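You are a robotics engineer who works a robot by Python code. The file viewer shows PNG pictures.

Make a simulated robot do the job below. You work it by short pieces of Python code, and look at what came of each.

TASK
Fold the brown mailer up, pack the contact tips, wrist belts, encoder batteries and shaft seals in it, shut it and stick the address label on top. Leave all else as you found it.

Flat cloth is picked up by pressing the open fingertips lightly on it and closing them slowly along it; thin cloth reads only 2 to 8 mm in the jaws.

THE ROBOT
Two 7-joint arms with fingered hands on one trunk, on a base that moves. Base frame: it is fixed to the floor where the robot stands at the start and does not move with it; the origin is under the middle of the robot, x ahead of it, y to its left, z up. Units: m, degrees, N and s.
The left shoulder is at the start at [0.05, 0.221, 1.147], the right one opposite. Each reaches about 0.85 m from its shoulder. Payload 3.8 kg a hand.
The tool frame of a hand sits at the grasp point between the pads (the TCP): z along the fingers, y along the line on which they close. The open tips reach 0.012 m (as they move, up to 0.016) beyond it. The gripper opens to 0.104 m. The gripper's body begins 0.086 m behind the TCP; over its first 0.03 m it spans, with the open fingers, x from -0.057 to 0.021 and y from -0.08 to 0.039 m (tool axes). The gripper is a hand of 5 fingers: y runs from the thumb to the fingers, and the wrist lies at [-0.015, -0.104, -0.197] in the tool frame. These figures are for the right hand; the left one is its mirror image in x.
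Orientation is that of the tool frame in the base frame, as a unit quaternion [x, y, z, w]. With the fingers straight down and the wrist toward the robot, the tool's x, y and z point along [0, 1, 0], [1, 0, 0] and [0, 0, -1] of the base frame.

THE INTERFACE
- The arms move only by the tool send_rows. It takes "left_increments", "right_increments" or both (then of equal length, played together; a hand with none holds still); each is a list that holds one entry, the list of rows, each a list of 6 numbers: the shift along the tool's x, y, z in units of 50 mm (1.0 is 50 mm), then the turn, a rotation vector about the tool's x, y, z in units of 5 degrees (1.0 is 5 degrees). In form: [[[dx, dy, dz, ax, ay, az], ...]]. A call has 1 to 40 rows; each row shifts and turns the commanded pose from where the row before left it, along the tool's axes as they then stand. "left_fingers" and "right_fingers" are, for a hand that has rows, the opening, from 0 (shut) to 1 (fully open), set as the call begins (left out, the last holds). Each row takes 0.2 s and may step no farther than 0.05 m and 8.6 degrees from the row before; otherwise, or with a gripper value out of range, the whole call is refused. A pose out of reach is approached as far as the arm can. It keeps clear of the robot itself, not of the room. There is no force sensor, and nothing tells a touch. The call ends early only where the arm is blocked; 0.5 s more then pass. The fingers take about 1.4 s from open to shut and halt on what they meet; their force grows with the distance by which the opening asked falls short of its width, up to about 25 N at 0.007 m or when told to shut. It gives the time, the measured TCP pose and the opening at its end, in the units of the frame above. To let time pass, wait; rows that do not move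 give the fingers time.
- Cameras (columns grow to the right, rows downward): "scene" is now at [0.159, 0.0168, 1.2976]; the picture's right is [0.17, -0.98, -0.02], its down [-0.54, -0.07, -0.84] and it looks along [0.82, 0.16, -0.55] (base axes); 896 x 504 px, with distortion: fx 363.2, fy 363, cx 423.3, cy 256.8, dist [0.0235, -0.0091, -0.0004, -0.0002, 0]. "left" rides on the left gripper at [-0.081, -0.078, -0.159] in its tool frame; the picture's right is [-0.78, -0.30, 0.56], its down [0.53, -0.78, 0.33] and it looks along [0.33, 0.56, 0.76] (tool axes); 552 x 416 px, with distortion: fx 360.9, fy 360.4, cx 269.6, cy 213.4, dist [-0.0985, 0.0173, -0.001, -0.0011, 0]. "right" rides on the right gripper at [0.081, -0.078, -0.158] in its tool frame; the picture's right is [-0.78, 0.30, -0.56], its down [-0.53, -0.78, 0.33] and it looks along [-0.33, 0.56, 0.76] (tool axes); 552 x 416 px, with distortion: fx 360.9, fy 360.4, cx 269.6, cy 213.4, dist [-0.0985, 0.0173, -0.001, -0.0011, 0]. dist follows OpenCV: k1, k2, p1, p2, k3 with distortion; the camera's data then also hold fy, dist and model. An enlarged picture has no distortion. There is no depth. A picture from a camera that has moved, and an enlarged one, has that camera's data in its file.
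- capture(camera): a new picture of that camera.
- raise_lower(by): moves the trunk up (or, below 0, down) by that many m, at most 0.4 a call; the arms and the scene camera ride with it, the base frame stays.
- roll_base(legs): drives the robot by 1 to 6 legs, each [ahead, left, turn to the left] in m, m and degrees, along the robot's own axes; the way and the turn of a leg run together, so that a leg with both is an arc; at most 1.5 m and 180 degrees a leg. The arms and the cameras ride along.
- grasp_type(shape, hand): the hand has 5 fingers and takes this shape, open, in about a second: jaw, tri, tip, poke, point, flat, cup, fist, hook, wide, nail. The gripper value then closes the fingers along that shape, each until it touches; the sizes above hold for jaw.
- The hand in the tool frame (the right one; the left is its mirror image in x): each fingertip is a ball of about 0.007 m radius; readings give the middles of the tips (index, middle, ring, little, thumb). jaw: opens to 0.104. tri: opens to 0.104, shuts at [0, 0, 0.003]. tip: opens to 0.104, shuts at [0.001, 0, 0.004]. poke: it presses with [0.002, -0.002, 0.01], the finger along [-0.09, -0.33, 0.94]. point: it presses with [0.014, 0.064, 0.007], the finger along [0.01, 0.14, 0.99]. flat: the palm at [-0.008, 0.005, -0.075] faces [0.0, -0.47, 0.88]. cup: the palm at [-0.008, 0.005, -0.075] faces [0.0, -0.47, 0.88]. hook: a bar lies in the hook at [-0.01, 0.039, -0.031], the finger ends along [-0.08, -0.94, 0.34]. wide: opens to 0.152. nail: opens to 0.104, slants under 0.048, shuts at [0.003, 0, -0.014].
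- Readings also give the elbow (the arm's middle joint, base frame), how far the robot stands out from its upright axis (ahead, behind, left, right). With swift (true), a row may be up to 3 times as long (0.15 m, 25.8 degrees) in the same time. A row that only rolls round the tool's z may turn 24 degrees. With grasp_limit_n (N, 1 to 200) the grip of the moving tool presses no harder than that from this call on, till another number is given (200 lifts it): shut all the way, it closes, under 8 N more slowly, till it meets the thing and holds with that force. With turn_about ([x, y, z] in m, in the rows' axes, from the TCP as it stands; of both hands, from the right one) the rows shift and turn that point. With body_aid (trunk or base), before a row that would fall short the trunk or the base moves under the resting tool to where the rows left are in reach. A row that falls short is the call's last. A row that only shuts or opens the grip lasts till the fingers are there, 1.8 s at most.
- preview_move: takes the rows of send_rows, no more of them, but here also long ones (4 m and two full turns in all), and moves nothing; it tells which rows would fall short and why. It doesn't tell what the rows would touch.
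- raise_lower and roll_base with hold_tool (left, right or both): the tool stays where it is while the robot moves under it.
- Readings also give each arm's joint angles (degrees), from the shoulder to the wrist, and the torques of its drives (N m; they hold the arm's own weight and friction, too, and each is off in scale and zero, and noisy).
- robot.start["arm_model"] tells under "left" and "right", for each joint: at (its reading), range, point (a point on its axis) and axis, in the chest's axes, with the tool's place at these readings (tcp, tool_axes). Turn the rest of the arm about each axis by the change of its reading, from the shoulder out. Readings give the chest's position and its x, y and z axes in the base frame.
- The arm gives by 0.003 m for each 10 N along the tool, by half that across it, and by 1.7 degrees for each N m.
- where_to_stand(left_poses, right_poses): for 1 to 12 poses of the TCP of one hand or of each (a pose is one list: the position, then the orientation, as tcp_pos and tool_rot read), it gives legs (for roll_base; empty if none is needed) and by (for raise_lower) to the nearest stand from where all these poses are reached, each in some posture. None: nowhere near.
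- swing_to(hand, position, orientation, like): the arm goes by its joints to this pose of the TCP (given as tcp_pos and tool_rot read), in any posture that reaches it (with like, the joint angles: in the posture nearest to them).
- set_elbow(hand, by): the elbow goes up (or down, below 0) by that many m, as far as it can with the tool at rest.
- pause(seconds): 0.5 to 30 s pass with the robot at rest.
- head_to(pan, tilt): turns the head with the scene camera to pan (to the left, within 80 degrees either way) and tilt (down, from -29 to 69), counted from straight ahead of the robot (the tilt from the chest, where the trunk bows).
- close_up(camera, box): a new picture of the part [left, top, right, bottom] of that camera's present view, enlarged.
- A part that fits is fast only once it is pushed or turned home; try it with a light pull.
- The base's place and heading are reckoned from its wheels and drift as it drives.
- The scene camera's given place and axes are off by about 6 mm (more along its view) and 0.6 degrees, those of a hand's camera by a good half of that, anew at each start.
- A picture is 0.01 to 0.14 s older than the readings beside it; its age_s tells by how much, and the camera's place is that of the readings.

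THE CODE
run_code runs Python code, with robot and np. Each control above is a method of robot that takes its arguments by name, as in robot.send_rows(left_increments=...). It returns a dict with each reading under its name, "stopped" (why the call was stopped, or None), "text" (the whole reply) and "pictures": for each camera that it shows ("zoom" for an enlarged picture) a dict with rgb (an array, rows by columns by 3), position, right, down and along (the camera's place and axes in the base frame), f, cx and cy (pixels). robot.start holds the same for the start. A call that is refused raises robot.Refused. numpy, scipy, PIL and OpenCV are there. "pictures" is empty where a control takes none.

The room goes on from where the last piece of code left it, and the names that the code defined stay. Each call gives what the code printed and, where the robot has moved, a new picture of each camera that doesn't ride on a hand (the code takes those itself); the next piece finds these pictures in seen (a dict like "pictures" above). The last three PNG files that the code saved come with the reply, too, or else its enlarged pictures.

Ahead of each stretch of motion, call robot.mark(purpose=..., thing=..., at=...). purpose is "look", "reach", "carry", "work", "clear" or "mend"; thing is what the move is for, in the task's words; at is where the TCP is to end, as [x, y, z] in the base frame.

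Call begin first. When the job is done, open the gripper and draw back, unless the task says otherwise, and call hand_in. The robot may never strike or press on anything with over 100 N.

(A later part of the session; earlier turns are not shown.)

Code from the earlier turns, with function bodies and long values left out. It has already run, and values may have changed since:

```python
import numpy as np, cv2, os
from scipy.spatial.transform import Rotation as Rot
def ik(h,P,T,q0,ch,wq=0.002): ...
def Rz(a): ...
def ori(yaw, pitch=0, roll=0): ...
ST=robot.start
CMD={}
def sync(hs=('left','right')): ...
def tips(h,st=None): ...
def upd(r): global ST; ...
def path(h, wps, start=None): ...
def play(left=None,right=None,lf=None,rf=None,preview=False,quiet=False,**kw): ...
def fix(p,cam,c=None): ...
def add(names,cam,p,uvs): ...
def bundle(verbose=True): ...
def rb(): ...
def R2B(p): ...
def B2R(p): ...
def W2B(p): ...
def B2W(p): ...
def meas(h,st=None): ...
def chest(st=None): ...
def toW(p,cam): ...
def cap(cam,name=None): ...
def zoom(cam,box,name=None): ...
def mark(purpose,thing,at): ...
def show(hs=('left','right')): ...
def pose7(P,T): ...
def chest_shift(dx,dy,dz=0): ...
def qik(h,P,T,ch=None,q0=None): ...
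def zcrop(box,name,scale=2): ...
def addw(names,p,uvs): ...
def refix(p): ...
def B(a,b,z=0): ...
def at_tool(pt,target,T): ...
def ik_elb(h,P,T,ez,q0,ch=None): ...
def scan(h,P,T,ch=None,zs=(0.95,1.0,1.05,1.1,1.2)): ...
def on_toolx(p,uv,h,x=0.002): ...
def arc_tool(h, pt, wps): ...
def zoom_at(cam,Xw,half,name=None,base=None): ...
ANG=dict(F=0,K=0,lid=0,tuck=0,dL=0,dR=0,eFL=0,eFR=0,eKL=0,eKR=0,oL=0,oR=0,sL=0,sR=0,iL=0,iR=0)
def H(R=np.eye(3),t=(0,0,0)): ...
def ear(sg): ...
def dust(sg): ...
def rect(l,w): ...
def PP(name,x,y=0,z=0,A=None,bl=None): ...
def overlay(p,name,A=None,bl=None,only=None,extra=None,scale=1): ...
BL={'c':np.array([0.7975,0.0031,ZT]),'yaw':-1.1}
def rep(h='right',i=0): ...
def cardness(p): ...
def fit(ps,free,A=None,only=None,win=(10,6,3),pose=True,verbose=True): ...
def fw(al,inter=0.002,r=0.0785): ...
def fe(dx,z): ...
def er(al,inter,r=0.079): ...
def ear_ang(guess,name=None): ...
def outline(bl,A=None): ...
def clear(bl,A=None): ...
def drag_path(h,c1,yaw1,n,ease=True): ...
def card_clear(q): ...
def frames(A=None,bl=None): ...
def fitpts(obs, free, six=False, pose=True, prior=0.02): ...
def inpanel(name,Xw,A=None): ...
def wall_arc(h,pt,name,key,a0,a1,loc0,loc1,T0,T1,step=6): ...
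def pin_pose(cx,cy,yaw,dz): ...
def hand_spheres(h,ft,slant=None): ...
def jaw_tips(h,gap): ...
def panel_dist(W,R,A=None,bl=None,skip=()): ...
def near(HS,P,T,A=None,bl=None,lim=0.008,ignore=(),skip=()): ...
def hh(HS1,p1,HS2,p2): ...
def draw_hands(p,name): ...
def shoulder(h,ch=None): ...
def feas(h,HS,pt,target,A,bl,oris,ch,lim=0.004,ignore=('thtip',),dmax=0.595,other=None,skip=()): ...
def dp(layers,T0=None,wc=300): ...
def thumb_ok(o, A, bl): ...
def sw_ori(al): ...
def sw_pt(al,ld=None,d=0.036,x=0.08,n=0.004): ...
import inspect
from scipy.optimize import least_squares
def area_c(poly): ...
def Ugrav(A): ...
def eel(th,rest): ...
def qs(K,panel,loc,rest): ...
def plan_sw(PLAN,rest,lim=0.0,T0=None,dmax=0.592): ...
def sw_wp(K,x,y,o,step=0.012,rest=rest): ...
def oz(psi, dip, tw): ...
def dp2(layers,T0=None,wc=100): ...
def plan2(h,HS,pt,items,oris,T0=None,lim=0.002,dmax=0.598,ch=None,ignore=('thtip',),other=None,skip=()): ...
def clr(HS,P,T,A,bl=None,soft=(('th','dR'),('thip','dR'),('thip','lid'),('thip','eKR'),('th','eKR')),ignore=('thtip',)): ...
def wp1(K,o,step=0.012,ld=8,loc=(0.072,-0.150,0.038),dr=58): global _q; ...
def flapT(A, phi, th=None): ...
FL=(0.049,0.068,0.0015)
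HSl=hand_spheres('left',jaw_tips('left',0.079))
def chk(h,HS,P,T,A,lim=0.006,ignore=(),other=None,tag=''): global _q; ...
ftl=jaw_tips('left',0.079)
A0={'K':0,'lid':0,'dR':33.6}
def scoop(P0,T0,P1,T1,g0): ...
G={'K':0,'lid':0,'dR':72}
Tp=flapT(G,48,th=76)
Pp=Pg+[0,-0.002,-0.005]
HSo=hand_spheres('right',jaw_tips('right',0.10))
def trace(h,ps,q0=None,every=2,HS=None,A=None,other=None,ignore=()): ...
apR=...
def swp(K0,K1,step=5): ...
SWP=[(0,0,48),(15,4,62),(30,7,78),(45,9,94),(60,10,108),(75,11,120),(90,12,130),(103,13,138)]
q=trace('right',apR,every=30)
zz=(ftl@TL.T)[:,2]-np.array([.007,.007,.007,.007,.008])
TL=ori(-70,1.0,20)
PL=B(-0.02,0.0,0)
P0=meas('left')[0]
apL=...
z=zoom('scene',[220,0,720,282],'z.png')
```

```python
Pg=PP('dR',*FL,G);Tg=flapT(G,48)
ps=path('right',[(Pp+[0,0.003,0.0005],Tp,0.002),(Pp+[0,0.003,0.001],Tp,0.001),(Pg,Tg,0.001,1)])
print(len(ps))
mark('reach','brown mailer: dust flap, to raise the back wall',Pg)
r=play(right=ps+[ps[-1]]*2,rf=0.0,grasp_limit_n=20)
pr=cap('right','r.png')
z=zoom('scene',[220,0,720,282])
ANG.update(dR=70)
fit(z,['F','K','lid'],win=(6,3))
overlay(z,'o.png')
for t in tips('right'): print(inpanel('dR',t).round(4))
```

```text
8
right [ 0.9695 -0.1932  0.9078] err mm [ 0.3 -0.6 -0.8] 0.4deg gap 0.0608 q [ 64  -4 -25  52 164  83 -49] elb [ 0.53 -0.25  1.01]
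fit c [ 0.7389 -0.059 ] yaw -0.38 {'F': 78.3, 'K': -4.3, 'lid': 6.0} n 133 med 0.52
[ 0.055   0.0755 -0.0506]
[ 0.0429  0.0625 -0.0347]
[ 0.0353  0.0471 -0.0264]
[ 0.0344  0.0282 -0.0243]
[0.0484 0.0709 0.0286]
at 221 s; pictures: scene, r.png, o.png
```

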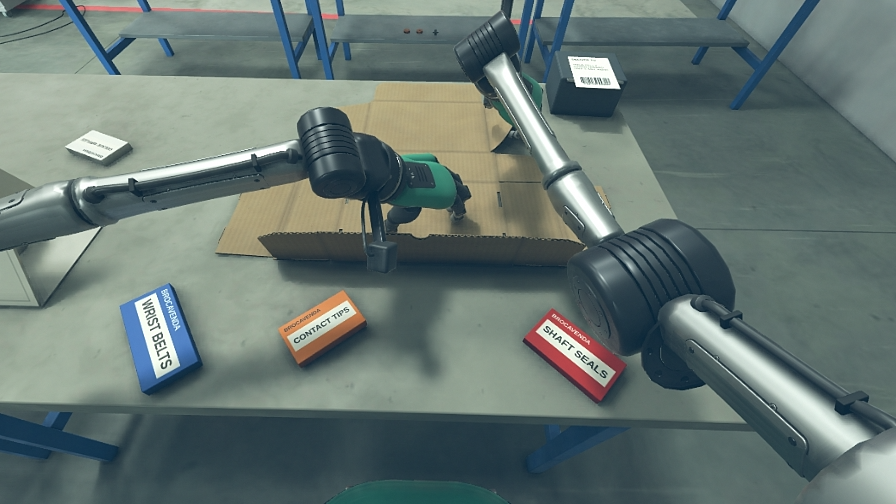

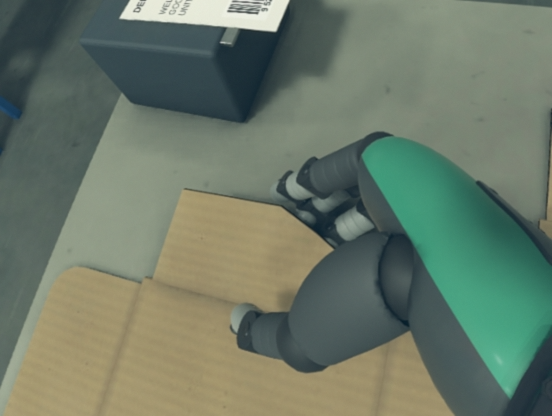

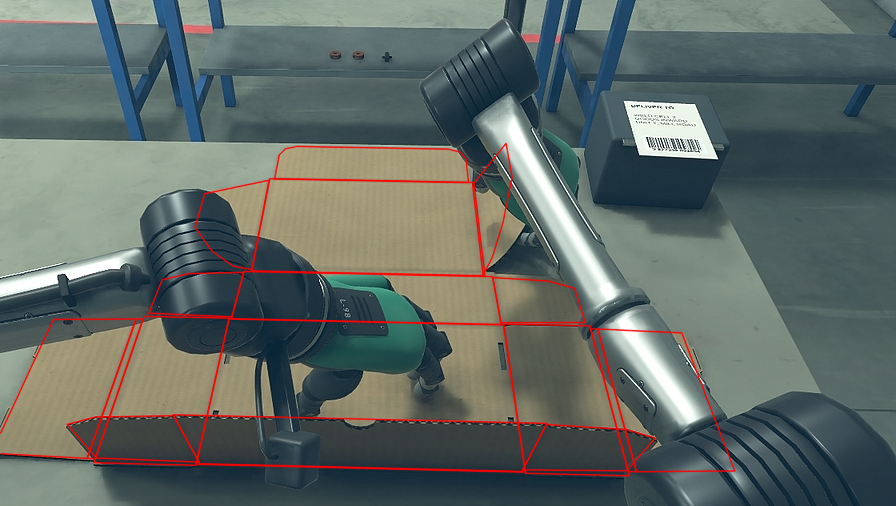

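```python
print(r['text'][:1800])
P,T=meas('right');print(((tips('right')-P)@T).round(4))
ANG.update(K=0,lid=0,dR=38)
pr=cap('right')
fit([pr],['dR'],only=['dR'],pose=False,win=(14,8,3))
overlay(pr,'o.png',scale=2)
for t in tips('right'): print(inpanel('dR',t).round(4))
z3=zoom('right',[200,140,400,290],'z.png')
```

```text
clock: 219.8
left_tcp_pos: [0.886, -0.1991, 0.8745]
left_tool_rot: [-0.213, 0.96, -0.027, -0.178]
left_finger_gap: 0.0833
left_shape: jaw
left_fingertips: [[-0.006, 0.0471, 0.004], [0.0108, 0.0485, 0.0044], [0.0277, 0.0483, -0.0007], [0.0431, 0.049, -0.0141], [0.0005, -0.0491, 0.0031]]
left_joint angles: [76.9, 39.7, -81.5, 112.4, 51.4, -53.5, 1.7]
left_joint torques: [0.54, 1.15, -3.52, -0.58, 1.2, -0.57, 0.31]
left_elbow: [1.1389, -0.5626, 1.0612]
right_tcp_pos: [0.6255, -0.0872, 0.9078]
right_tool_rot: [0.022, 0.923, -0.157, -0.351]
right_finger_gap: 0.0608
right_shape: jaw
right_fingertips: [[0.006, 0.054, 0.0043], [-0.0115, 0.0378, 0.0044], [-0.028, 0.0294, -0.0002], [-0.0428, 0.0275, -0.0119], [-0.0005, -0.0253, 0.0034]]
right_joint angles: [64.4, -3.9, -24.8, 51.9, 164.1, 82.6, -49.1]
right_joint torques: [18.76, -2.73, 2.05, 5.6, -0.69, -0.47, 0.01]
right_elbow: [1.0622, 0.007, 1.0055]
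right joints allow a turn about the tool's z of: [40.0, -200.0]
trunk travel left (down, up): [-0.225, 0.231]
robot x, y, heading: [1.3835, -0.1572, -175.6]
stands out: [0.769, 0.366, 0.45, 0.315]
chest position: [1.375, -0.16, 1.1524]
chest axes: [[-0.9872, -0.0789, -0.1384], [0.0797, -0.9968, -0.0004], [-0.1379, -0.0115, 0.9904]]
head pan, tilt: [0.0, 45.0]
[[ 0.006   0.054   0.0043]
 [-0.0115  0.0378  0.0044]
 [-0.028   0.0294 -0.0002]
 [-0.0428  0.0275 -0.0119]
 [-0.0005 -0.0253  0.0034]]
fit c [ 0.7389 -0.059 ] yaw -0.38 {'dR': 40.5} n 24 med 0.49
[ 0.0704  0.0742 -0.0198]
[ 0.0517  0.0614 -0.0122]
[ 0.0407  0.0461 -0.0091]
[ 0.0386  0.0273 -0.0082]
[0.0255 0.069  0.0457]
at 224 s; pictures: o.png, z.png
```

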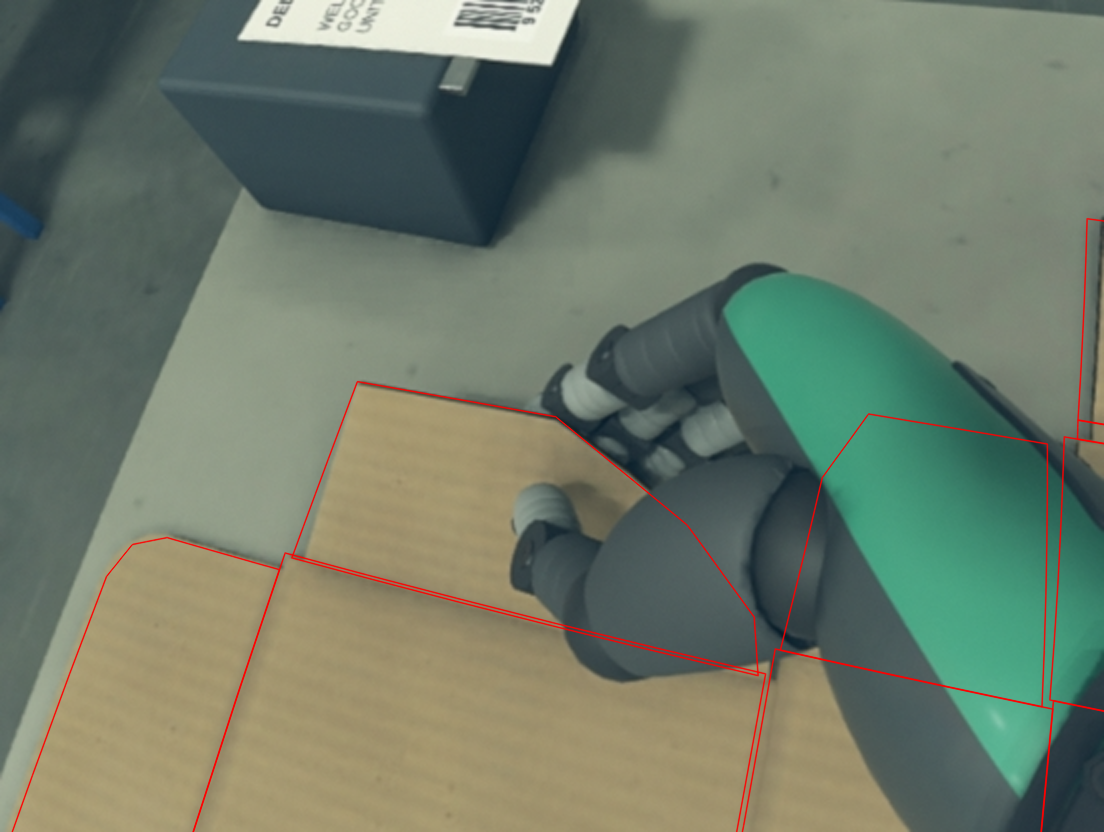

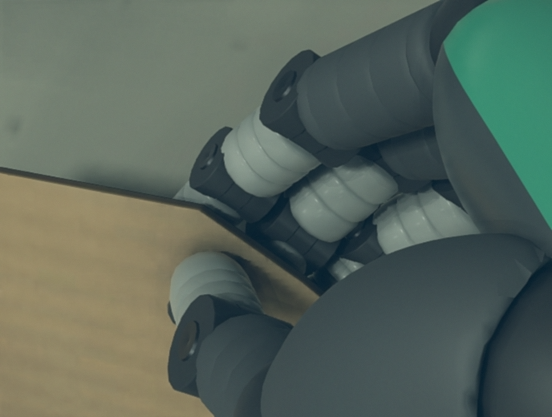

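```python
r=robot.capture(camera='right');print([k for k in r.keys()][:40]);print(r['text'][:700])
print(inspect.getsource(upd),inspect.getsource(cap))
```

```text
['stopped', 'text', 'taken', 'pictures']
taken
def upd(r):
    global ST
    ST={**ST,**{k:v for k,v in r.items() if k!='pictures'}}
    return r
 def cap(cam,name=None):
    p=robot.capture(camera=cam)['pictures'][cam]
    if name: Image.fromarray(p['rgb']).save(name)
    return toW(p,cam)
at 224 s; pictures: none, as the robot has not moved
```

```python
r=upd(robot.pause(seconds=0.5))
P,T=meas('right');print(((tips('right')-P)@T).round(4),ST['right_finger_gap'],ST['clock'])
pr=cap('right','r.png')
fit([pr],['dR'],only=['dR'],pose=False,win=(14,8,3))
for t in tips('right'): print(inpanel('dR',t).round(4))
```

```text
[[ 0.0061  0.0303  0.0042]
 [-0.011   0.0234  0.0042]
 [-0.0274  0.0256 -0.    ]
 [-0.0427  0.0378 -0.0121]
 [ 0.0021  0.0151 -0.0053]] 0.0175 224.6
fit c [ 0.7389 -0.059 ] yaw -0.37 {'dR': 48.2} n 16 med 0.14
[ 0.0592  0.0743 -0.0091]
[ 0.0459  0.0616 -0.0074]
[ 0.0395  0.0467 -0.0126]
[ 0.0433  0.0272 -0.0243]
[0.057  0.065  0.0066]
at 225 s; pictures: scene, r.png
```

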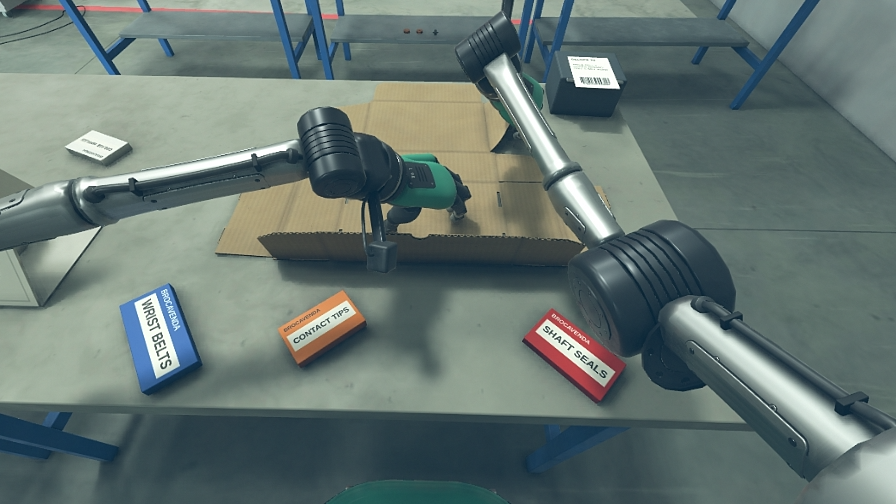

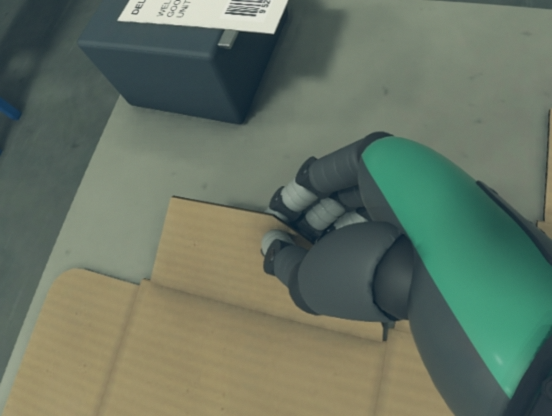

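```python
F=frames()['dR'];dv=F[:3,:3]@np.array([-0.010,0.004,0]);print(dv)
P0,T0=CMD['right']
mark('reach','brown mailer: dust flap, to raise the back wall',P0+dv)
r=play(right=[(P0,T0)]+path('right',[(P0+dv,T0,0.004)]),grasp_limit_n=3)
print(((tips('right')-meas('right')[0])@meas('right')[1]).round(4))
r=play(right=[CMD['right']]*3,rf=0.0,grasp_limit_n=20)
P,T=meas('right');print(((tips('right')-P)@T).round(4),ST['clock'])
pr=cap('right')
z=zoom('scene',[220,0,720,282]);fit(z,['F'],win=(6,3),only=['F','base','oL','iL','oR','iR','eFL','eFR','tuck','K','eKR'])
fit([pr],['dR'],only=['dR'],pose=False,win=(14,8,3));overlay(pr,'o.png',scale=2)
for t in tips('right'): print(inpanel('dR',t).round(4))
```

```text
[ 0.00404325  0.00663986 -0.00745415]
right [ 0.9731 -0.1883  0.9005] err mm [-0.1 -2.3 -0.6] 0.3deg gap 0.012 q [ 65  -5 -25  49 163  81 -48] elb [ 0.53 -0.25  1.01]
[[ 0.0063  0.0342  0.0035]
 [-0.011   0.0202  0.0042]
 [-0.0271  0.0246  0.0001]
 [-0.0425  0.0402 -0.0123]
 [-0.0001  0.0054  0.0011]]
right [ 0.9731 -0.1881  0.9005] err mm [-0.2 -2.1 -0.6] 0.4deg gap 0.0079 q [ 65  -5 -25  49 163  81 -48] elb [ 0.53 -0.25  1.01]
[[ 0.0056  0.0266  0.0032]
 [-0.012   0.0201  0.005 ]
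 [-0.0268  0.019   0.0004]
 [-0.0433  0.0417 -0.0115]
 [ 0.0017  0.0115 -0.001 ]] 227.3
fit c [ 0.7391 -0.0585] yaw -0.33 {'F': 78.3} n 91 med 0.92
fit c [ 0.7391 -0.0585] yaw -0.34 {'dR': 46.7} n 23 med 0.45
[ 0.0481  0.0765 -0.004 ]
[ 0.0334  0.0647 -0.0038]
[ 0.027   0.0507 -0.0057]
[ 0.0347  0.0305 -0.0271]
[0.042  0.0708 0.0098]
at 227 s; pictures: scene, o.png
```

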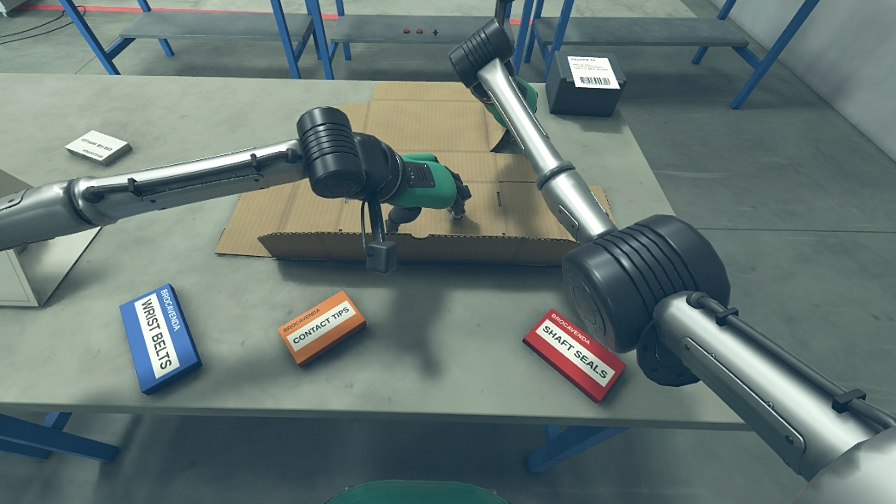

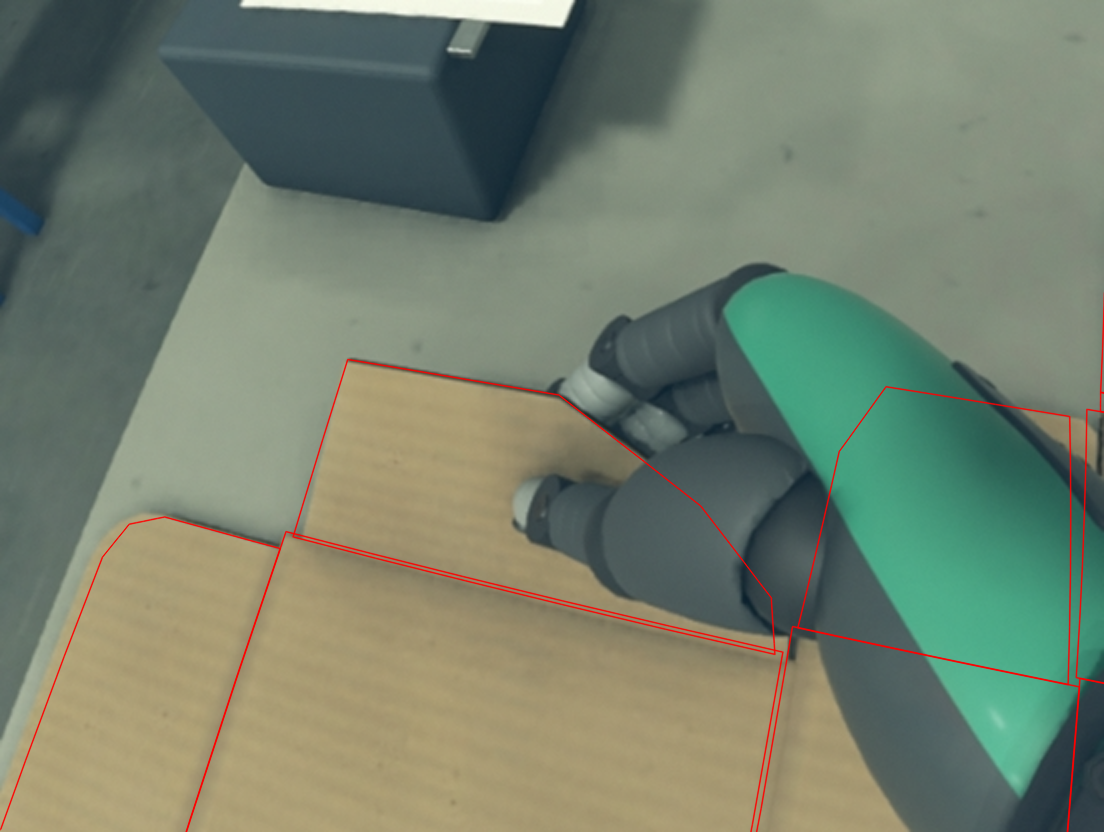

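```python
P0,T0=meas('right');ft=(tips('right')-P0)@T0
HSp=hand_spheres('right',ft);CP=(ft[4]*2+ft[0]+ft[1])/4;print(CP)
Ag={'K':0,'lid':0,'dR':49};F0=frames(Ag)['dR'];R0=F0[:3,:3].T@T0;L0=np.linalg.inv(F0)@np.r_[P0+T0@CP,1];print(L0)
S2=np.array([(0,0,49,0),(15,4,52,10),(30,7,55,25),(45,9,58,42),(60,10,60,58),(75,11,60,72),(90,12,60,84),(103,13,60,92)],float)
def sw2(K):
    ld,th,ph=[np.interp(K,S2[:,0],S2[:,i]) for i in (1,2,3)];A={'K':K,'lid':ld,'dR':th};F=frames(A)['dR']
    T=F[:3,:3]@Rz(ph)@R0;return ((F@L0)[:3]-T@CP,T),A
_q=np.array(ST['right_joint angles']);Lp=meas('left')
for K in (0,8,15,30,45,60,75,90,103):
    (P,T),A=sw2(K);chk('right',HSp,P,T,A,ignore=('thtip','f0tip','f1tip','f2tip','f3tip'),other=(HSl,Lp),tag=K);print('     z',T[:,2].round(2),'y',T[:,1].round(2),'left',near(HSl,*Lp,A,lim=0.012,skip=('base','table'),ignore=('thtip','f0tip','f1tip','f2tip')))
```

```text
[-0.00075   0.017425  0.00155 ]
[0.0414624  0.07072582 0.00126421 1.        ]
0 [ 0.973 -0.188  0.9  ] {'f0-dR': 2, 'f1-dR': 0, 'f2-dR': 4} dw 0.589 [ 65.  -5. -25.  49. 163.  81. -48.] 0.000 [ 0.53 -0.25  1.01] ('wrist', 'palm', 80)
     z [ 0.67  0.22 -0.7 ] y [-0.01 -0.95 -0.3 ] left {}
8 [ 0.964 -0.187  0.924] {'f0-dR': 2, 'f1-dR': 0, 'f2-dR': 4} dw 0.561 [ 59.  -1. -27.  63. 162.  81. -50.] 0.000 [ 0.51 -0.26  0.98] ('wrist', 'palm', 68)
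     z [ 0.73  0.24 -0.64] y [ 0.08 -0.96 -0.27] left {}
15 [ 0.953 -0.186  0.942] {'f0-dR': 2, 'f1-dR': 0, 'f2-dR': 4} dw 0.536 [ 55.   1. -29.  72. 160.  81. -50.] 0.000 [ 0.5  -0.28  0.96] ('wrist', 'palm', 59)
     z [ 0.78  0.25 -0.58] y [ 0.14 -0.96 -0.22] left {}
30 [ 0.922 -0.184  0.975] {'f0-dR': 2, 'f1-dR': 0, 'f2-dR': 4} dw 0.488 [ 49.   8. -32.  88. 159.  81. -55.] 0.000 [ 0.48 -0.31  0.94] ('wrist', 'palm', 61)
     z [ 0.8   0.27 -0.53] y [ 0.27 -0.96 -0.09] left {}
45 [ 0.885 -0.182  0.997] {'f0-dR': 2, 'f1-dR': 0, 'f2-dR': 4} dw 0.445 [ 45.  13. -36. 100. 156.  84. -61.] 0.000 [ 0.46 -0.33  0.93] ('wrist', 'flange', 65)
     z [ 0.81  0.25 -0.53] y [ 0.34 -0.94  0.07] left {}
60 [ 0.845 -0.181  1.007] {'f0-dR': 2, 'f1-dR': 0, 'f2-dR': 5} dw 0.406 [ 42.  18. -40. 110. 152.  87. -65.] 0.000 [ 0.45 -0.35  0.93] ('wrist', 'flange', 58)
     z [ 0.82  0.21 -0.53] y [ 0.37 -0.9   0.22] left {}
75 [ 0.804 -0.182  1.007] {'f0-dR': -1, 'f1-dR': 0, 'f2-dR': 5} dw 0.369 [ 38.  23. -45. 118. 146.  89. -66.] 0.000 [ 0.42 -0.38  0.92] ('wrist', 'cam', 52)
     z [ 0.85  0.17 -0.5 ] y [ 0.37 -0.86  0.35] left {}
90 [ 0.765 -0.182  0.996] {'f0-dR': -4, 'f1-dR': 0, 'f2-dR': 4} dw 0.347 [ 33.  28. -51. 124. 134.  90. -63.] 0.000 [ 0.4  -0.4   0.91] ('wrist', 'cam', 30)
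     z [ 0.9   0.11 -0.43] y [ 0.33 -0.82  0.47] left {}
103 [ 0.735 -0.182  0.978] {'f0-dR': -9, 'f1-dR': -1, 'f2-dR': 4} dw 0.347 [ 29.  31. -58. 123. 121.  91. -56.] 0.000 [ 0.38 -0.41  0.91] ('cam', 'cam', 17)
     z [ 0.95  0.07 -0.32] y [ 0.25 -0.79  0.56] left {}
at 227 s; pictures: none, as the robot has not moved
```

```python
yv=R0[:,1];ax=np.cross(yv,[0,0,-1]);tilt=ax/np.linalg.norm(ax)*np.arcsin(np.linalg.norm(ax));print(np.degrees(np.linalg.norm(tilt)))
S2=np.array([(0,0,49,0,0),(15,4,53,9,0.05),(30,7,57,23,0.15),(45,9,60,39,0.3),(60,10,62,54,0.45),(75,11,63,67,0.55),(90,12,63,77,0.65),(103,13,63,85,0.7)],float)
def sw2(K):
    ld,th,ph,bl_=[np.interp(K,S2[:,0],S2[:,i]) for i in (1,2,3,4)];A={'K':K,'lid':ld,'dR':th};F=frames(A)['dR']
    T=F[:3,:3]@Rz(ph)@Rot.from_rotvec(tilt*bl_).as_matrix()@R0;return ((F@L0)[:3]-T@CP,T),A
_q=np.array(ST['right_joint angles'])
for K in (15,30,45,60,75,90,103):
    (P,T),A=sw2(K);chk('right',HSp,P,T,A,ignore=('thtip','f0tip','f1tip','f2tip','f3tip'),other=(HSl,Lp),tag=K)
ps=[sw2(K)[0] for K in (1,3,6,10,14,18,22,26,30,34,38,42,46,50)]
mark('work','brown mailer: back wall',ps[-1][0])
r=play(right=ps)
P,T=meas('right');print(((tips('right')-P)@T).round(4),ST['clock'])
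z=zoom('scene',[220,0,720,282]);ANG.update(sw2(50)[1])
fit(z,['K','lid','dR'],win=(10,6,3));overlay(z,'o.png')
for t in tips('right'): print(inpanel('dR',t).round(4))
pr=cap('right','r.png')
```

```text
23.27215181763689
15 [ 0.953 -0.185  0.943] {'f0-dR': 2, 'f1-dR': 0, 'f2-dR': 4} dw 0.536 [ 54.   1. -29.  72. 159.  81. -49.] 0.000 [ 0.5  -0.28  0.96] ('wrist', 'palm', 56)
30 [ 0.922 -0.183  0.976] {'f0-dR': 3, 'f1-dR': 1, 'f2-dR': 4} dw 0.487 [ 48.   7. -32.  88. 158.  81. -53.] 0.000 [ 0.48 -0.3   0.94] ('wrist', 'palm', 60)
45 [ 0.885 -0.181  0.999] {'f0-dR': 4, 'f1-dR': 1, 'f2-dR': 4} dw 0.442 [ 44.  12. -34. 101. 159.  83. -58.] 0.000 [ 0.46 -0.33  0.93] ('wrist', 'flange', 73)
60 [ 0.844 -0.18   1.01 ] {'f0-dR': 5, 'f1-dR': 1, 'f2-dR': 4} dw 0.399 [ 40.  16. -35. 112. 158.  86. -62.] 0.000 [ 0.44 -0.35  0.92] ('wrist', 'flange', 76)
75 [ 0.803 -0.179  1.011] {'f1-dR': 1, 'f2-dR': 4} dw 0.360 [ 35.  21. -39. 121. 152.  88. -61.] 0.000 [ 0.42 -0.37  0.91] ('wrist', 'cam', 71)
90 [ 0.764 -0.179  1.   ] {'f1-dR': 1, 'f2-dR': 4} dw 0.330 [ 28.  26. -43. 127. 142.  86. -55.] 0.000 [ 0.38 -0.39  0.9 ] ('wrist', 'cam', 52)
103 [ 0.733 -0.179  0.982] {'f0-dR': 4, 'f1-dR': 1, 'f2-dR': 4} dw 0.322 [ 23.  30. -49. 129. 130.  84. -47.] 0.000 [ 0.35 -0.41  0.9 ] ('wrist', 'cam', 50)
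right [ 0.8719 -0.1815  1.0045] err mm [ 0.3 -0.9  0.7] 0.6deg gap 0.0074 q [ 42  13 -33 105 157  83 -60] elb [ 0.45 -0.33  0.93]
[[ 0.0059  0.0247  0.0026]
 [-0.0112  0.0198  0.0052]
 [-0.0268  0.019   0.0004]
 [-0.0433  0.0417 -0.0115]
 [-0.      0.0118 -0.0014]] 230.6
fit c [ 0.7389 -0.0581] yaw -0.28 {'K': 53.3, 'lid': 7.6, 'dR': 60.4} n 75 med 0.56
[ 0.0367  0.0796 -0.0091]
[ 0.0342  0.0618 -0.0077]
[ 0.0397  0.0465 -0.0086]
[ 0.0568  0.0345 -0.0309]
[0.0385 0.0716 0.0032]
at 231 s; pictures: scene, o.png, r.png
```

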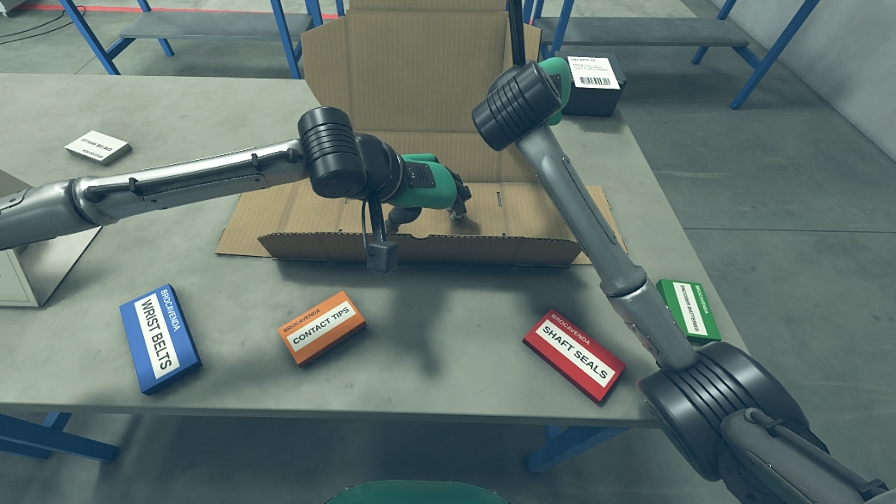

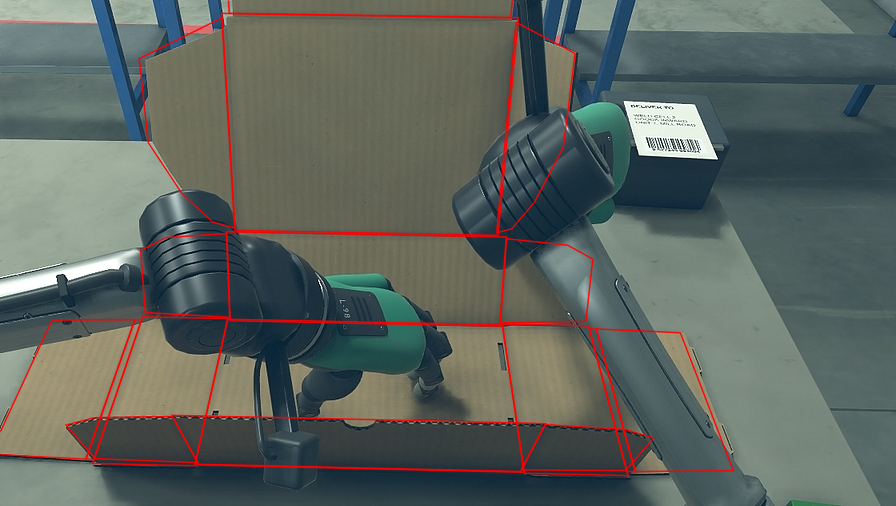

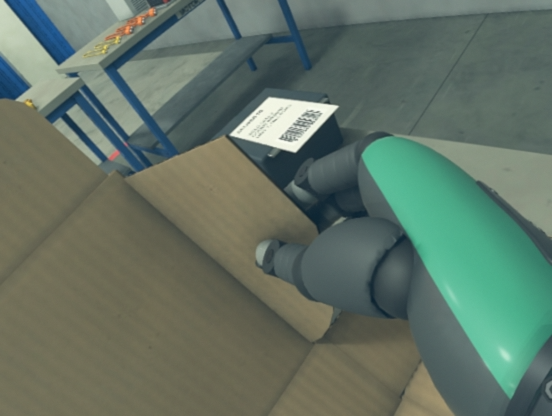

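```python
ps=[sw2(K)[0] for K in (53,57,61,65,69,73,77,81,85,89,93,97,100,103)]
mark('work','brown mailer: back wall',ps[-1][0])
r=play(right=ps)
P,T=meas('right');print(((tips('right')-P)@T).round(4),ST['clock'])
p=cap('scene');ANG.update(sw2(103)[1])
z=zoom('scene',[150,0,790,361])
fit(z,['K','lid','dR'],win=(10,6,3));overlay(z,'o.png')
for t in tips('right'): print(inpanel('dR',t).round(4))
pr=cap('right','r.png');pl=cap('left','l.png')
```

```text
STOPPED: stopped in row 4 (right hand): the arm was blocked; the commanded pose is now the measured one
clock: 231.8
left_tcp_pos: [0.887, -0.2013, 0.8795]
left_tool_rot: [-0.212, 0.961, -0.03, -0.178]
left_finger_gap: 0.079
left_shape: jaw
left_fingertips: [[-0.0076, 0.0443, 0.0054], [0.0108, 0.0485, 0.0044], [0.0277, 0.0483, -0.0007], [0.0431, 0.049, -0.0141], [-0.0049, -0.0441, 0.0036]]
left_joint angles: [77.3, 39.5, -81.4, 112.3, 51.8, -54.2, 1.4]
left_joint torques: [8.51, 0.76, 5.08, 1.76, -0.08, 1.14, 0.33]
left_elbow: [1.1352, -0.5661, 1.0647]
right_tcp_pos: [0.7397, -0.093, 1.0108]
right_tool_rot: [-0.207, 0.835, -0.095, -0.501]
right_finger_gap: 0.007
right_shape: jaw
right_fingertips
right [ 0.8562 -0.1781  1.0108] err mm [123.3   0.4  28.4] 18.0deg gap 0.007 q [ 40  14 -34 109 156  84 -62] elb [ 0.44 -0.34  0.92]
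[[ 0.0063  0.0243  0.004 ]
 [-0.0108  0.0195  0.0053]
 [-0.027   0.0179 -0.0013]
 [-0.0433  0.0417 -0.0115]
 [ 0.0014  0.0102  0.0001]] 231.8
fit c [ 0.7338 -0.0554] yaw -0.77 {'K': 88.8, 'lid': 29.3, 'dR': 63.0} n 75 med 0.65
[-0.0624  0.0404 -0.0574]
[-0.0498  0.0303 -0.0499]
[-0.0331  0.0266 -0.046 ]
[-0.0116  0.0223 -0.0674]
[-0.0576  0.0427 -0.0429]
at 232 s; pictures: scene, o.png, r.png, l.png
```

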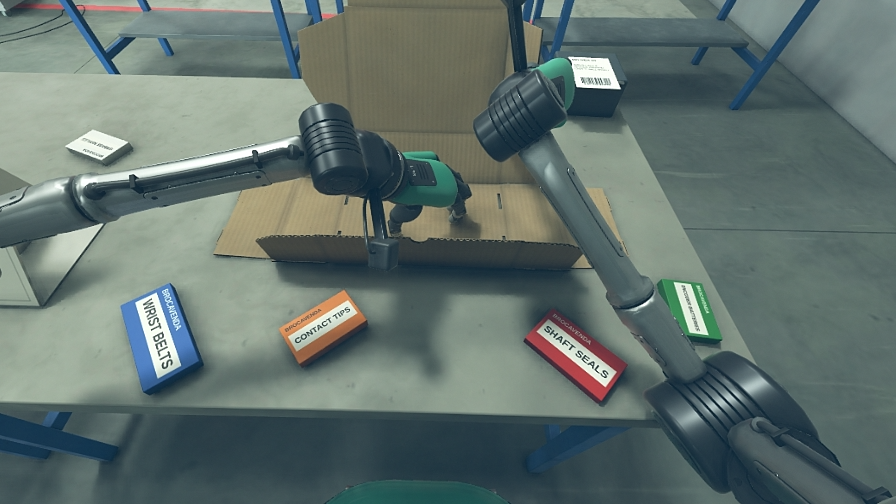

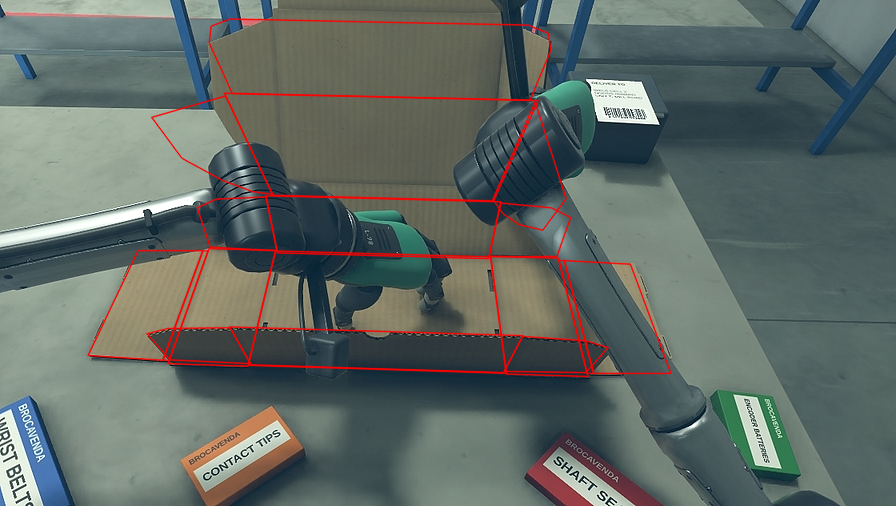

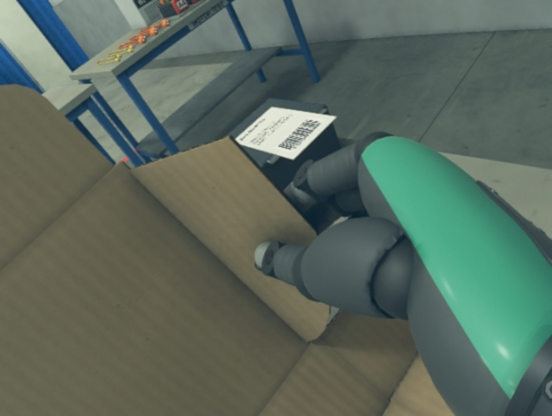

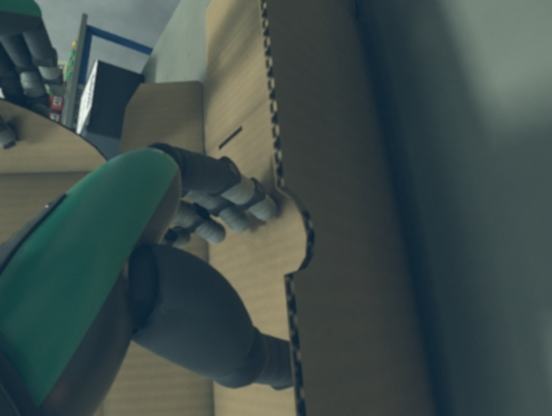

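```python
print(r['text'])
print(chest())
BL['c']=np.array([0.7389,-0.0581,0.86]);BL['yaw']=-0.28;ANG.update(K=57,lid=8,dR=61)
z=zoom('scene',[600,300,896,504],'z.png')
z2=zoom('scene',[150,0,790,361]);fit(z2,['K','lid','dR','F'],win=(10,6,3));overlay(z2,'o.png')
```

```text
clock: 231.8
left_tcp_pos: [0.887, -0.2013, 0.8795]
left_tool_rot: [-0.212, 0.961, -0.03, -0.178]
left_finger_gap: 0.079
left_shape: jaw
left_fingertips: [[-0.0076, 0.0443, 0.0054], [0.0108, 0.0485, 0.0044], [0.0277, 0.0483, -0.0007], [0.0431, 0.049, -0.0141], [-0.0049, -0.0441, 0.0036]]
left_joint angles: [77.3, 39.5, -81.4, 112.3, 51.8, -54.2, 1.4]
left_joint torques: [8.51, 0.76, 5.08, 1.76, -0.08, 1.14, 0.33]
left_elbow: [1.1352, -0.5661, 1.0647]
right_tcp_pos: [0.7397, -0.093, 1.0108]
right_tool_rot: [-0.207, 0.835, -0.095, -0.501]
right_finger_gap: 0.007
right_shape: jaw
right_fingertips: [[0.0063, 0.0243, 0.004], [-0.0108, 0.0195, 0.0053], [-0.027, 0.0179, -0.0013], [-0.0433, 0.0417, -0.0115], [0.0014, 0.0102, 0.0001]]
right_joint angles: [40.5, 14.1, -33.8, 108.8, 156.1, 84.0, -61.8]
right_joint torques: [11.15, -0.17, 3.41, 5.35, -0.37, -1.03, -0.03]
right_elbow: [1.1393, 0.1018, 0.9161]
right joints allow a turn about the tool's z of: [90.0, -360.0]
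trunk travel left (down, up): [-0.225, 0.231]
robot x, y, heading: [1.3838, -0.1574, -175.6]
stands out: [0.664, 0.366, 0.45, 0.341]
chest position: [1.3753, -0.161, 1.1524]
chest axes: [[-0.9873, -0.0787, -0.1383], [0.0797, -0.9968, -0.0021], [-0.1377, -0.0131, 0.9904]]
head pan, tilt: [0.0, 45.0]
stopped in row 4 (right hand): the arm was blocked; the commanded pose is now the measured one
(array([ 0.22829868, -0.05820216,  1.1524    ]), array([[ 0.99042865,  0.00224431,  0.13831036],
       [-0.00246253,  0.99997865,  0.00177302],
       [-0.1383    , -0.0021    ,  0.9904    ]]))
fit c [ 0.7348 -0.0556] yaw -0.63 {'K': 58.3, 'lid': 2.0, 'dR': 62.2, 'F': 77.5} n 77 med 0.47
at 232 s; pictures: z.png, o.png
```

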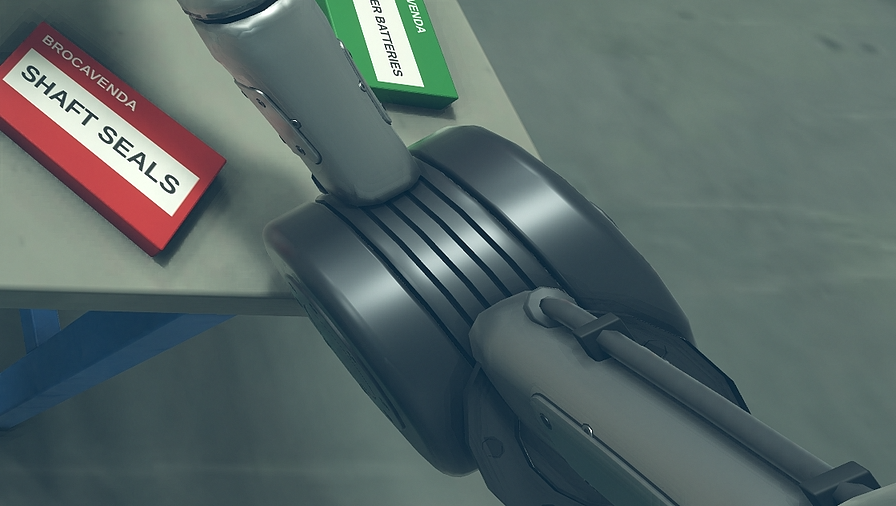

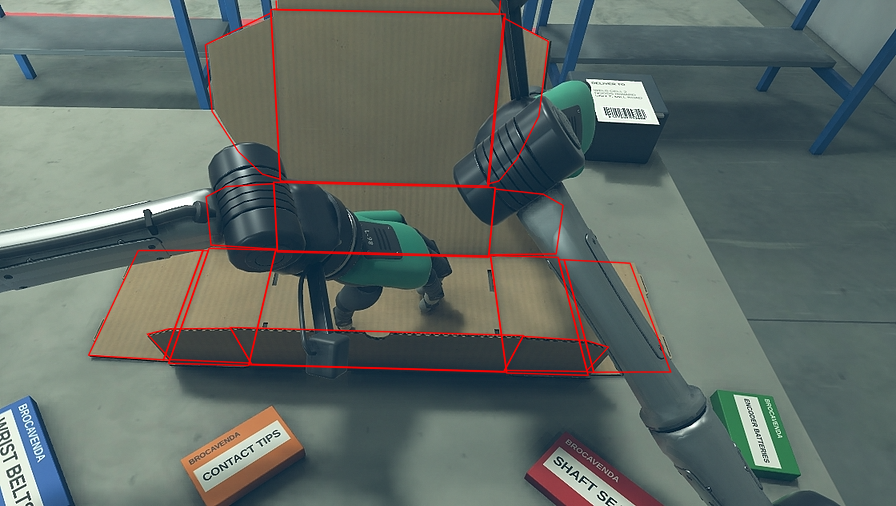

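```python
sync()
def elb_clear(e): 
    dx=max(0,0.455-e[0]);dy=max(0,-0.453-e[1]);return np.sqrt(dx*dx+dy*dy+max(0,e[2]-0.86)**2)
q0=np.array(ST['right_joint angles']);P,T=meas('right')
for ez in (0.93,0.94,0.95,0.96,0.98):
    q1,e,ea,pts=ik_elb('right',P,T,ez,q0);print(ez,q1.round(0),e,ea,pts[3].round(3))
    q=q1;out=[]
    for K in range(58,104,5):
        q,e,ea,pts=ik('right',*sw2(K)[0],q,chest());out.append(round(elb_clear(pts[3]),3))
    print('   ',out,q.round(0))
```

```text
0.93 [ 43.  18. -38. 109. 159.  86. -58.] 4.111529792503814e-14 5.5877946488125445e-12 [ 0.45  -0.354  0.93 ]
    [np.float64(0.068), np.float64(0.066), np.float64(0.066), np.float64(0.066), np.float64(0.069), np.float64(0.074), np.float64(0.08), np.float64(0.088), np.float64(0.096), np.float64(0.104)] [ 25.  32. -52. 130. 130.  87. -45.]
0.94 [ 46.  21. -41. 109. 161.  87. -55.] 7.744831430507212e-11 1.017371692652826e-08 [ 0.456 -0.366  0.94 ]
    [np.float64(0.078), np.float64(0.076), np.float64(0.074), np.float64(0.074), np.float64(0.075), np.float64(0.077), np.float64(0.081), np.float64(0.087), np.float64(0.093), np.float64(0.099)] [ 29.  35. -56. 130. 133.  90. -43.]
0.95 [ 48.  23. -44. 109. 164.  88. -52.] 7.057324391675489e-13 1.3367653169935974e-10 [ 0.461 -0.377  0.95 ]
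    [np.float64(0.086), np.float64(0.084), np.float64(0.082), np.float64(0.081), np.float64(0.081), np.float64(0.082), np.float64(0.084), np.float64(0.088), np.float64(0.093), np.float64(0.097)] [ 32.  36. -58. 130. 134.  92. -41.]
0.96 [ 48.  23. -44. 109. 164.  88. -52.] 3.1440146409301168e-06 0.0036308645626992085 [ 0.462 -0.378  0.951]
    [np.float64(0.086), np.float64(0.084), np.float64(0.082), np.float64(0.081), np.float64(0.081), np.float64(0.082), np.float64(0.084), np.float64(0.088), np.float64(0.093), np.float64(0.097)] [ 32.  36. -58. 130. 134.  92. -41.]
0.98 [ 48.  23. -44. 109. 164.  88. -51.] 1.0077571804142223e-05 0.01164370647672544 [ 0.462 -0.378  0.951]
    [np.float64(0.086), np.float64(0.084), np.float64(0.082), np.float64(0.081), np.float64(0.081), np.float64(0.082), np.float64(0.084), np.float64(0.088), np.float64(0.093), np.float64(0.097)] [ 32.  36. -58. 130. 134.  92. -41.]
at 232 s; pictures: none, as the robot has not moved
```

```python
mark('mend','brown mailer: back wall',meas('right')[0])
r=upd(robot.set_elbow(hand='right',by=0.033));print(r['stopped']);sync()
P,T=meas('left')
r=play(left=path('left',[(np.r_[P[:2],0.862],TL,0.005)]))
show()
z2=zoom('scene',[150,0,790,361]);fit(z2,['K','lid','dR','F'],win=(10,6,3));overlay(z2,'o.png')
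for t in tips('right'): print(inpanel('dR',t).round(4))
```

```text
None
left [ 0.7169 -0.0647  0.8738] err mm [-1.5 -1.7 11.8] 1.0deg gap 0.0799 q [ 76  39 -81 112  51 -53   2] elb [0.5  0.32 1.06]
left [ 0.7169 -0.0647  0.8738] err mm [-1.5 -1.7 11.8] 1.0deg gap 0.0799 q [ 76  39 -81 112  51 -53   2] elb [0.5  0.32 1.06]
right [ 0.8578 -0.1807  1.0102] err mm [-1.8  0.5  0.2] 0.1deg gap 0.0069 q [ 47  23 -43 109 163  87 -52] elb [ 0.46 -0.38  0.95]
fit c [ 0.7335 -0.0548] yaw -1.08 {'K': 64.4, 'lid': -1.6, 'dR': 63.8, 'F': 78.2} n 67 med 0.41
[ 0.0264  0.0828 -0.0151]
[ 0.0262  0.065  -0.0133]
[ 0.033   0.0487 -0.0163]
[ 0.0478  0.039  -0.0403]
[ 0.0289  0.0751 -0.002 ]
at 234 s; pictures: scene, o.png
```

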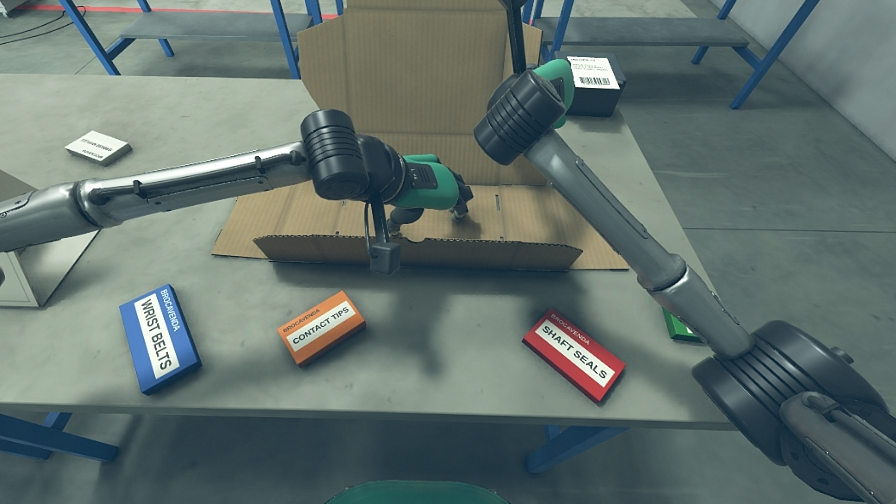

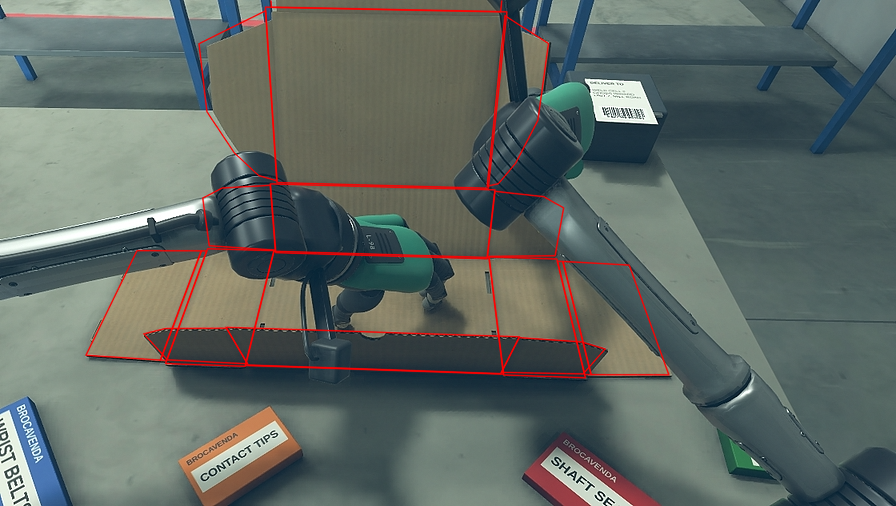

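```python
P,T=meas('right');X=P+T@CP
s=least_squares(lambda v:(PP('dR',*L0[:3],{'K':v[0],'lid':v[1],'dR':v[2]})-X)*1000,[57,5,62]);print(s.x,s.fun)
K0=s.x[0]+(s.x[1]-10)*0.5;print(K0)
off=P-sw2(K0)[0][0];print(off)
Ks=np.linspace(K0,103,13)[1:]
ps=[(sw2(K)[0][0]+off*max(0,1-(i+1)/6),sw2(K)[0][1]) for i,K in enumerate(Ks)]
q=trace('right',ps,every=3)
Lp=meas('left');print(near(HSl,*Lp,sw2(103)[1],lim=0.02,skip=('base','table'),ignore=('thtip','f0tip','f1tip','f2tip')),hh(HSp,ps[-1],HSl,Lp))
mark('work','brown mailer: back wall',ps[-1][0])
r=play(right=ps)
P,T=meas('right');print(((tips('right')-P)@T).round(4),ST['clock'])
ANG.update(sw2(103)[1])
z=zoom('scene',[150,0,790,361])
fit(z,['K','lid','dR'],win=(10,6,3));overlay(z,'o.png')
for t in tips('right'): print(inpanel('dR',t).round(4))
pl=cap('left','l.png')
```

```text
[60.52806725 -4.77223617 57.42176294] [-9.83657600e-11  3.54716256e-11  1.14130927e-10]
53.14194916513784
[ 0.00171161 -0.00246302  0.00375465]
2 [ 0.823 -0.178  1.014] [ 45.  25. -44. 116. 161.  92. -53.] e 0.000 elb [ 0.45 -0.39  0.94]   
5 [ 0.788 -0.176  1.01 ] [ 41.  28. -48. 123. 155.  93. -52.] e 0.000 elb [ 0.43 -0.4   0.93]   
8 [ 0.755 -0.175  1.   ] [ 36.  32. -53. 128. 146.  93. -48.] e 0.000 elb [ 0.41 -0.42  0.93]   
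11 [ 0.726 -0.175  0.982] [ 32.  35. -59. 130. 133.  93. -42.] e 0.000 elb [ 0.39 -0.43  0.92]   
{'f0-table': 16, 'thip-table': 18} ('wrist', 'cam', 41)
right [ 0.7231 -0.1748  0.9862] err mm [-2.7  0.2  3.8] 0.4deg gap 0.0063 q [ 22  29 -50 130 127  86 -48] elb [ 0.35 -0.4   0.89]
[[ 0.0068  0.0231  0.0027]
 [-0.0106  0.0192  0.0044]
 [-0.0272  0.018   0.0001]
 [-0.0433  0.0417 -0.0115]
 [ 0.0004  0.0084  0.0005]] 236.9
fit c [ 0.7335 -0.0575] yaw -1.15 {'K': 103.0, 'lid': 13.0, 'dR': 63.0} n 58 med 0.25
[ 0.0349  0.0807 -0.0011]
[0.0453 0.0663 0.0012]
[0.0596 0.0568 0.0014]
[ 0.0793  0.0556 -0.0224]
[0.0407 0.0757 0.0132]
at 237 s; pictures: scene, o.png, l.png
```

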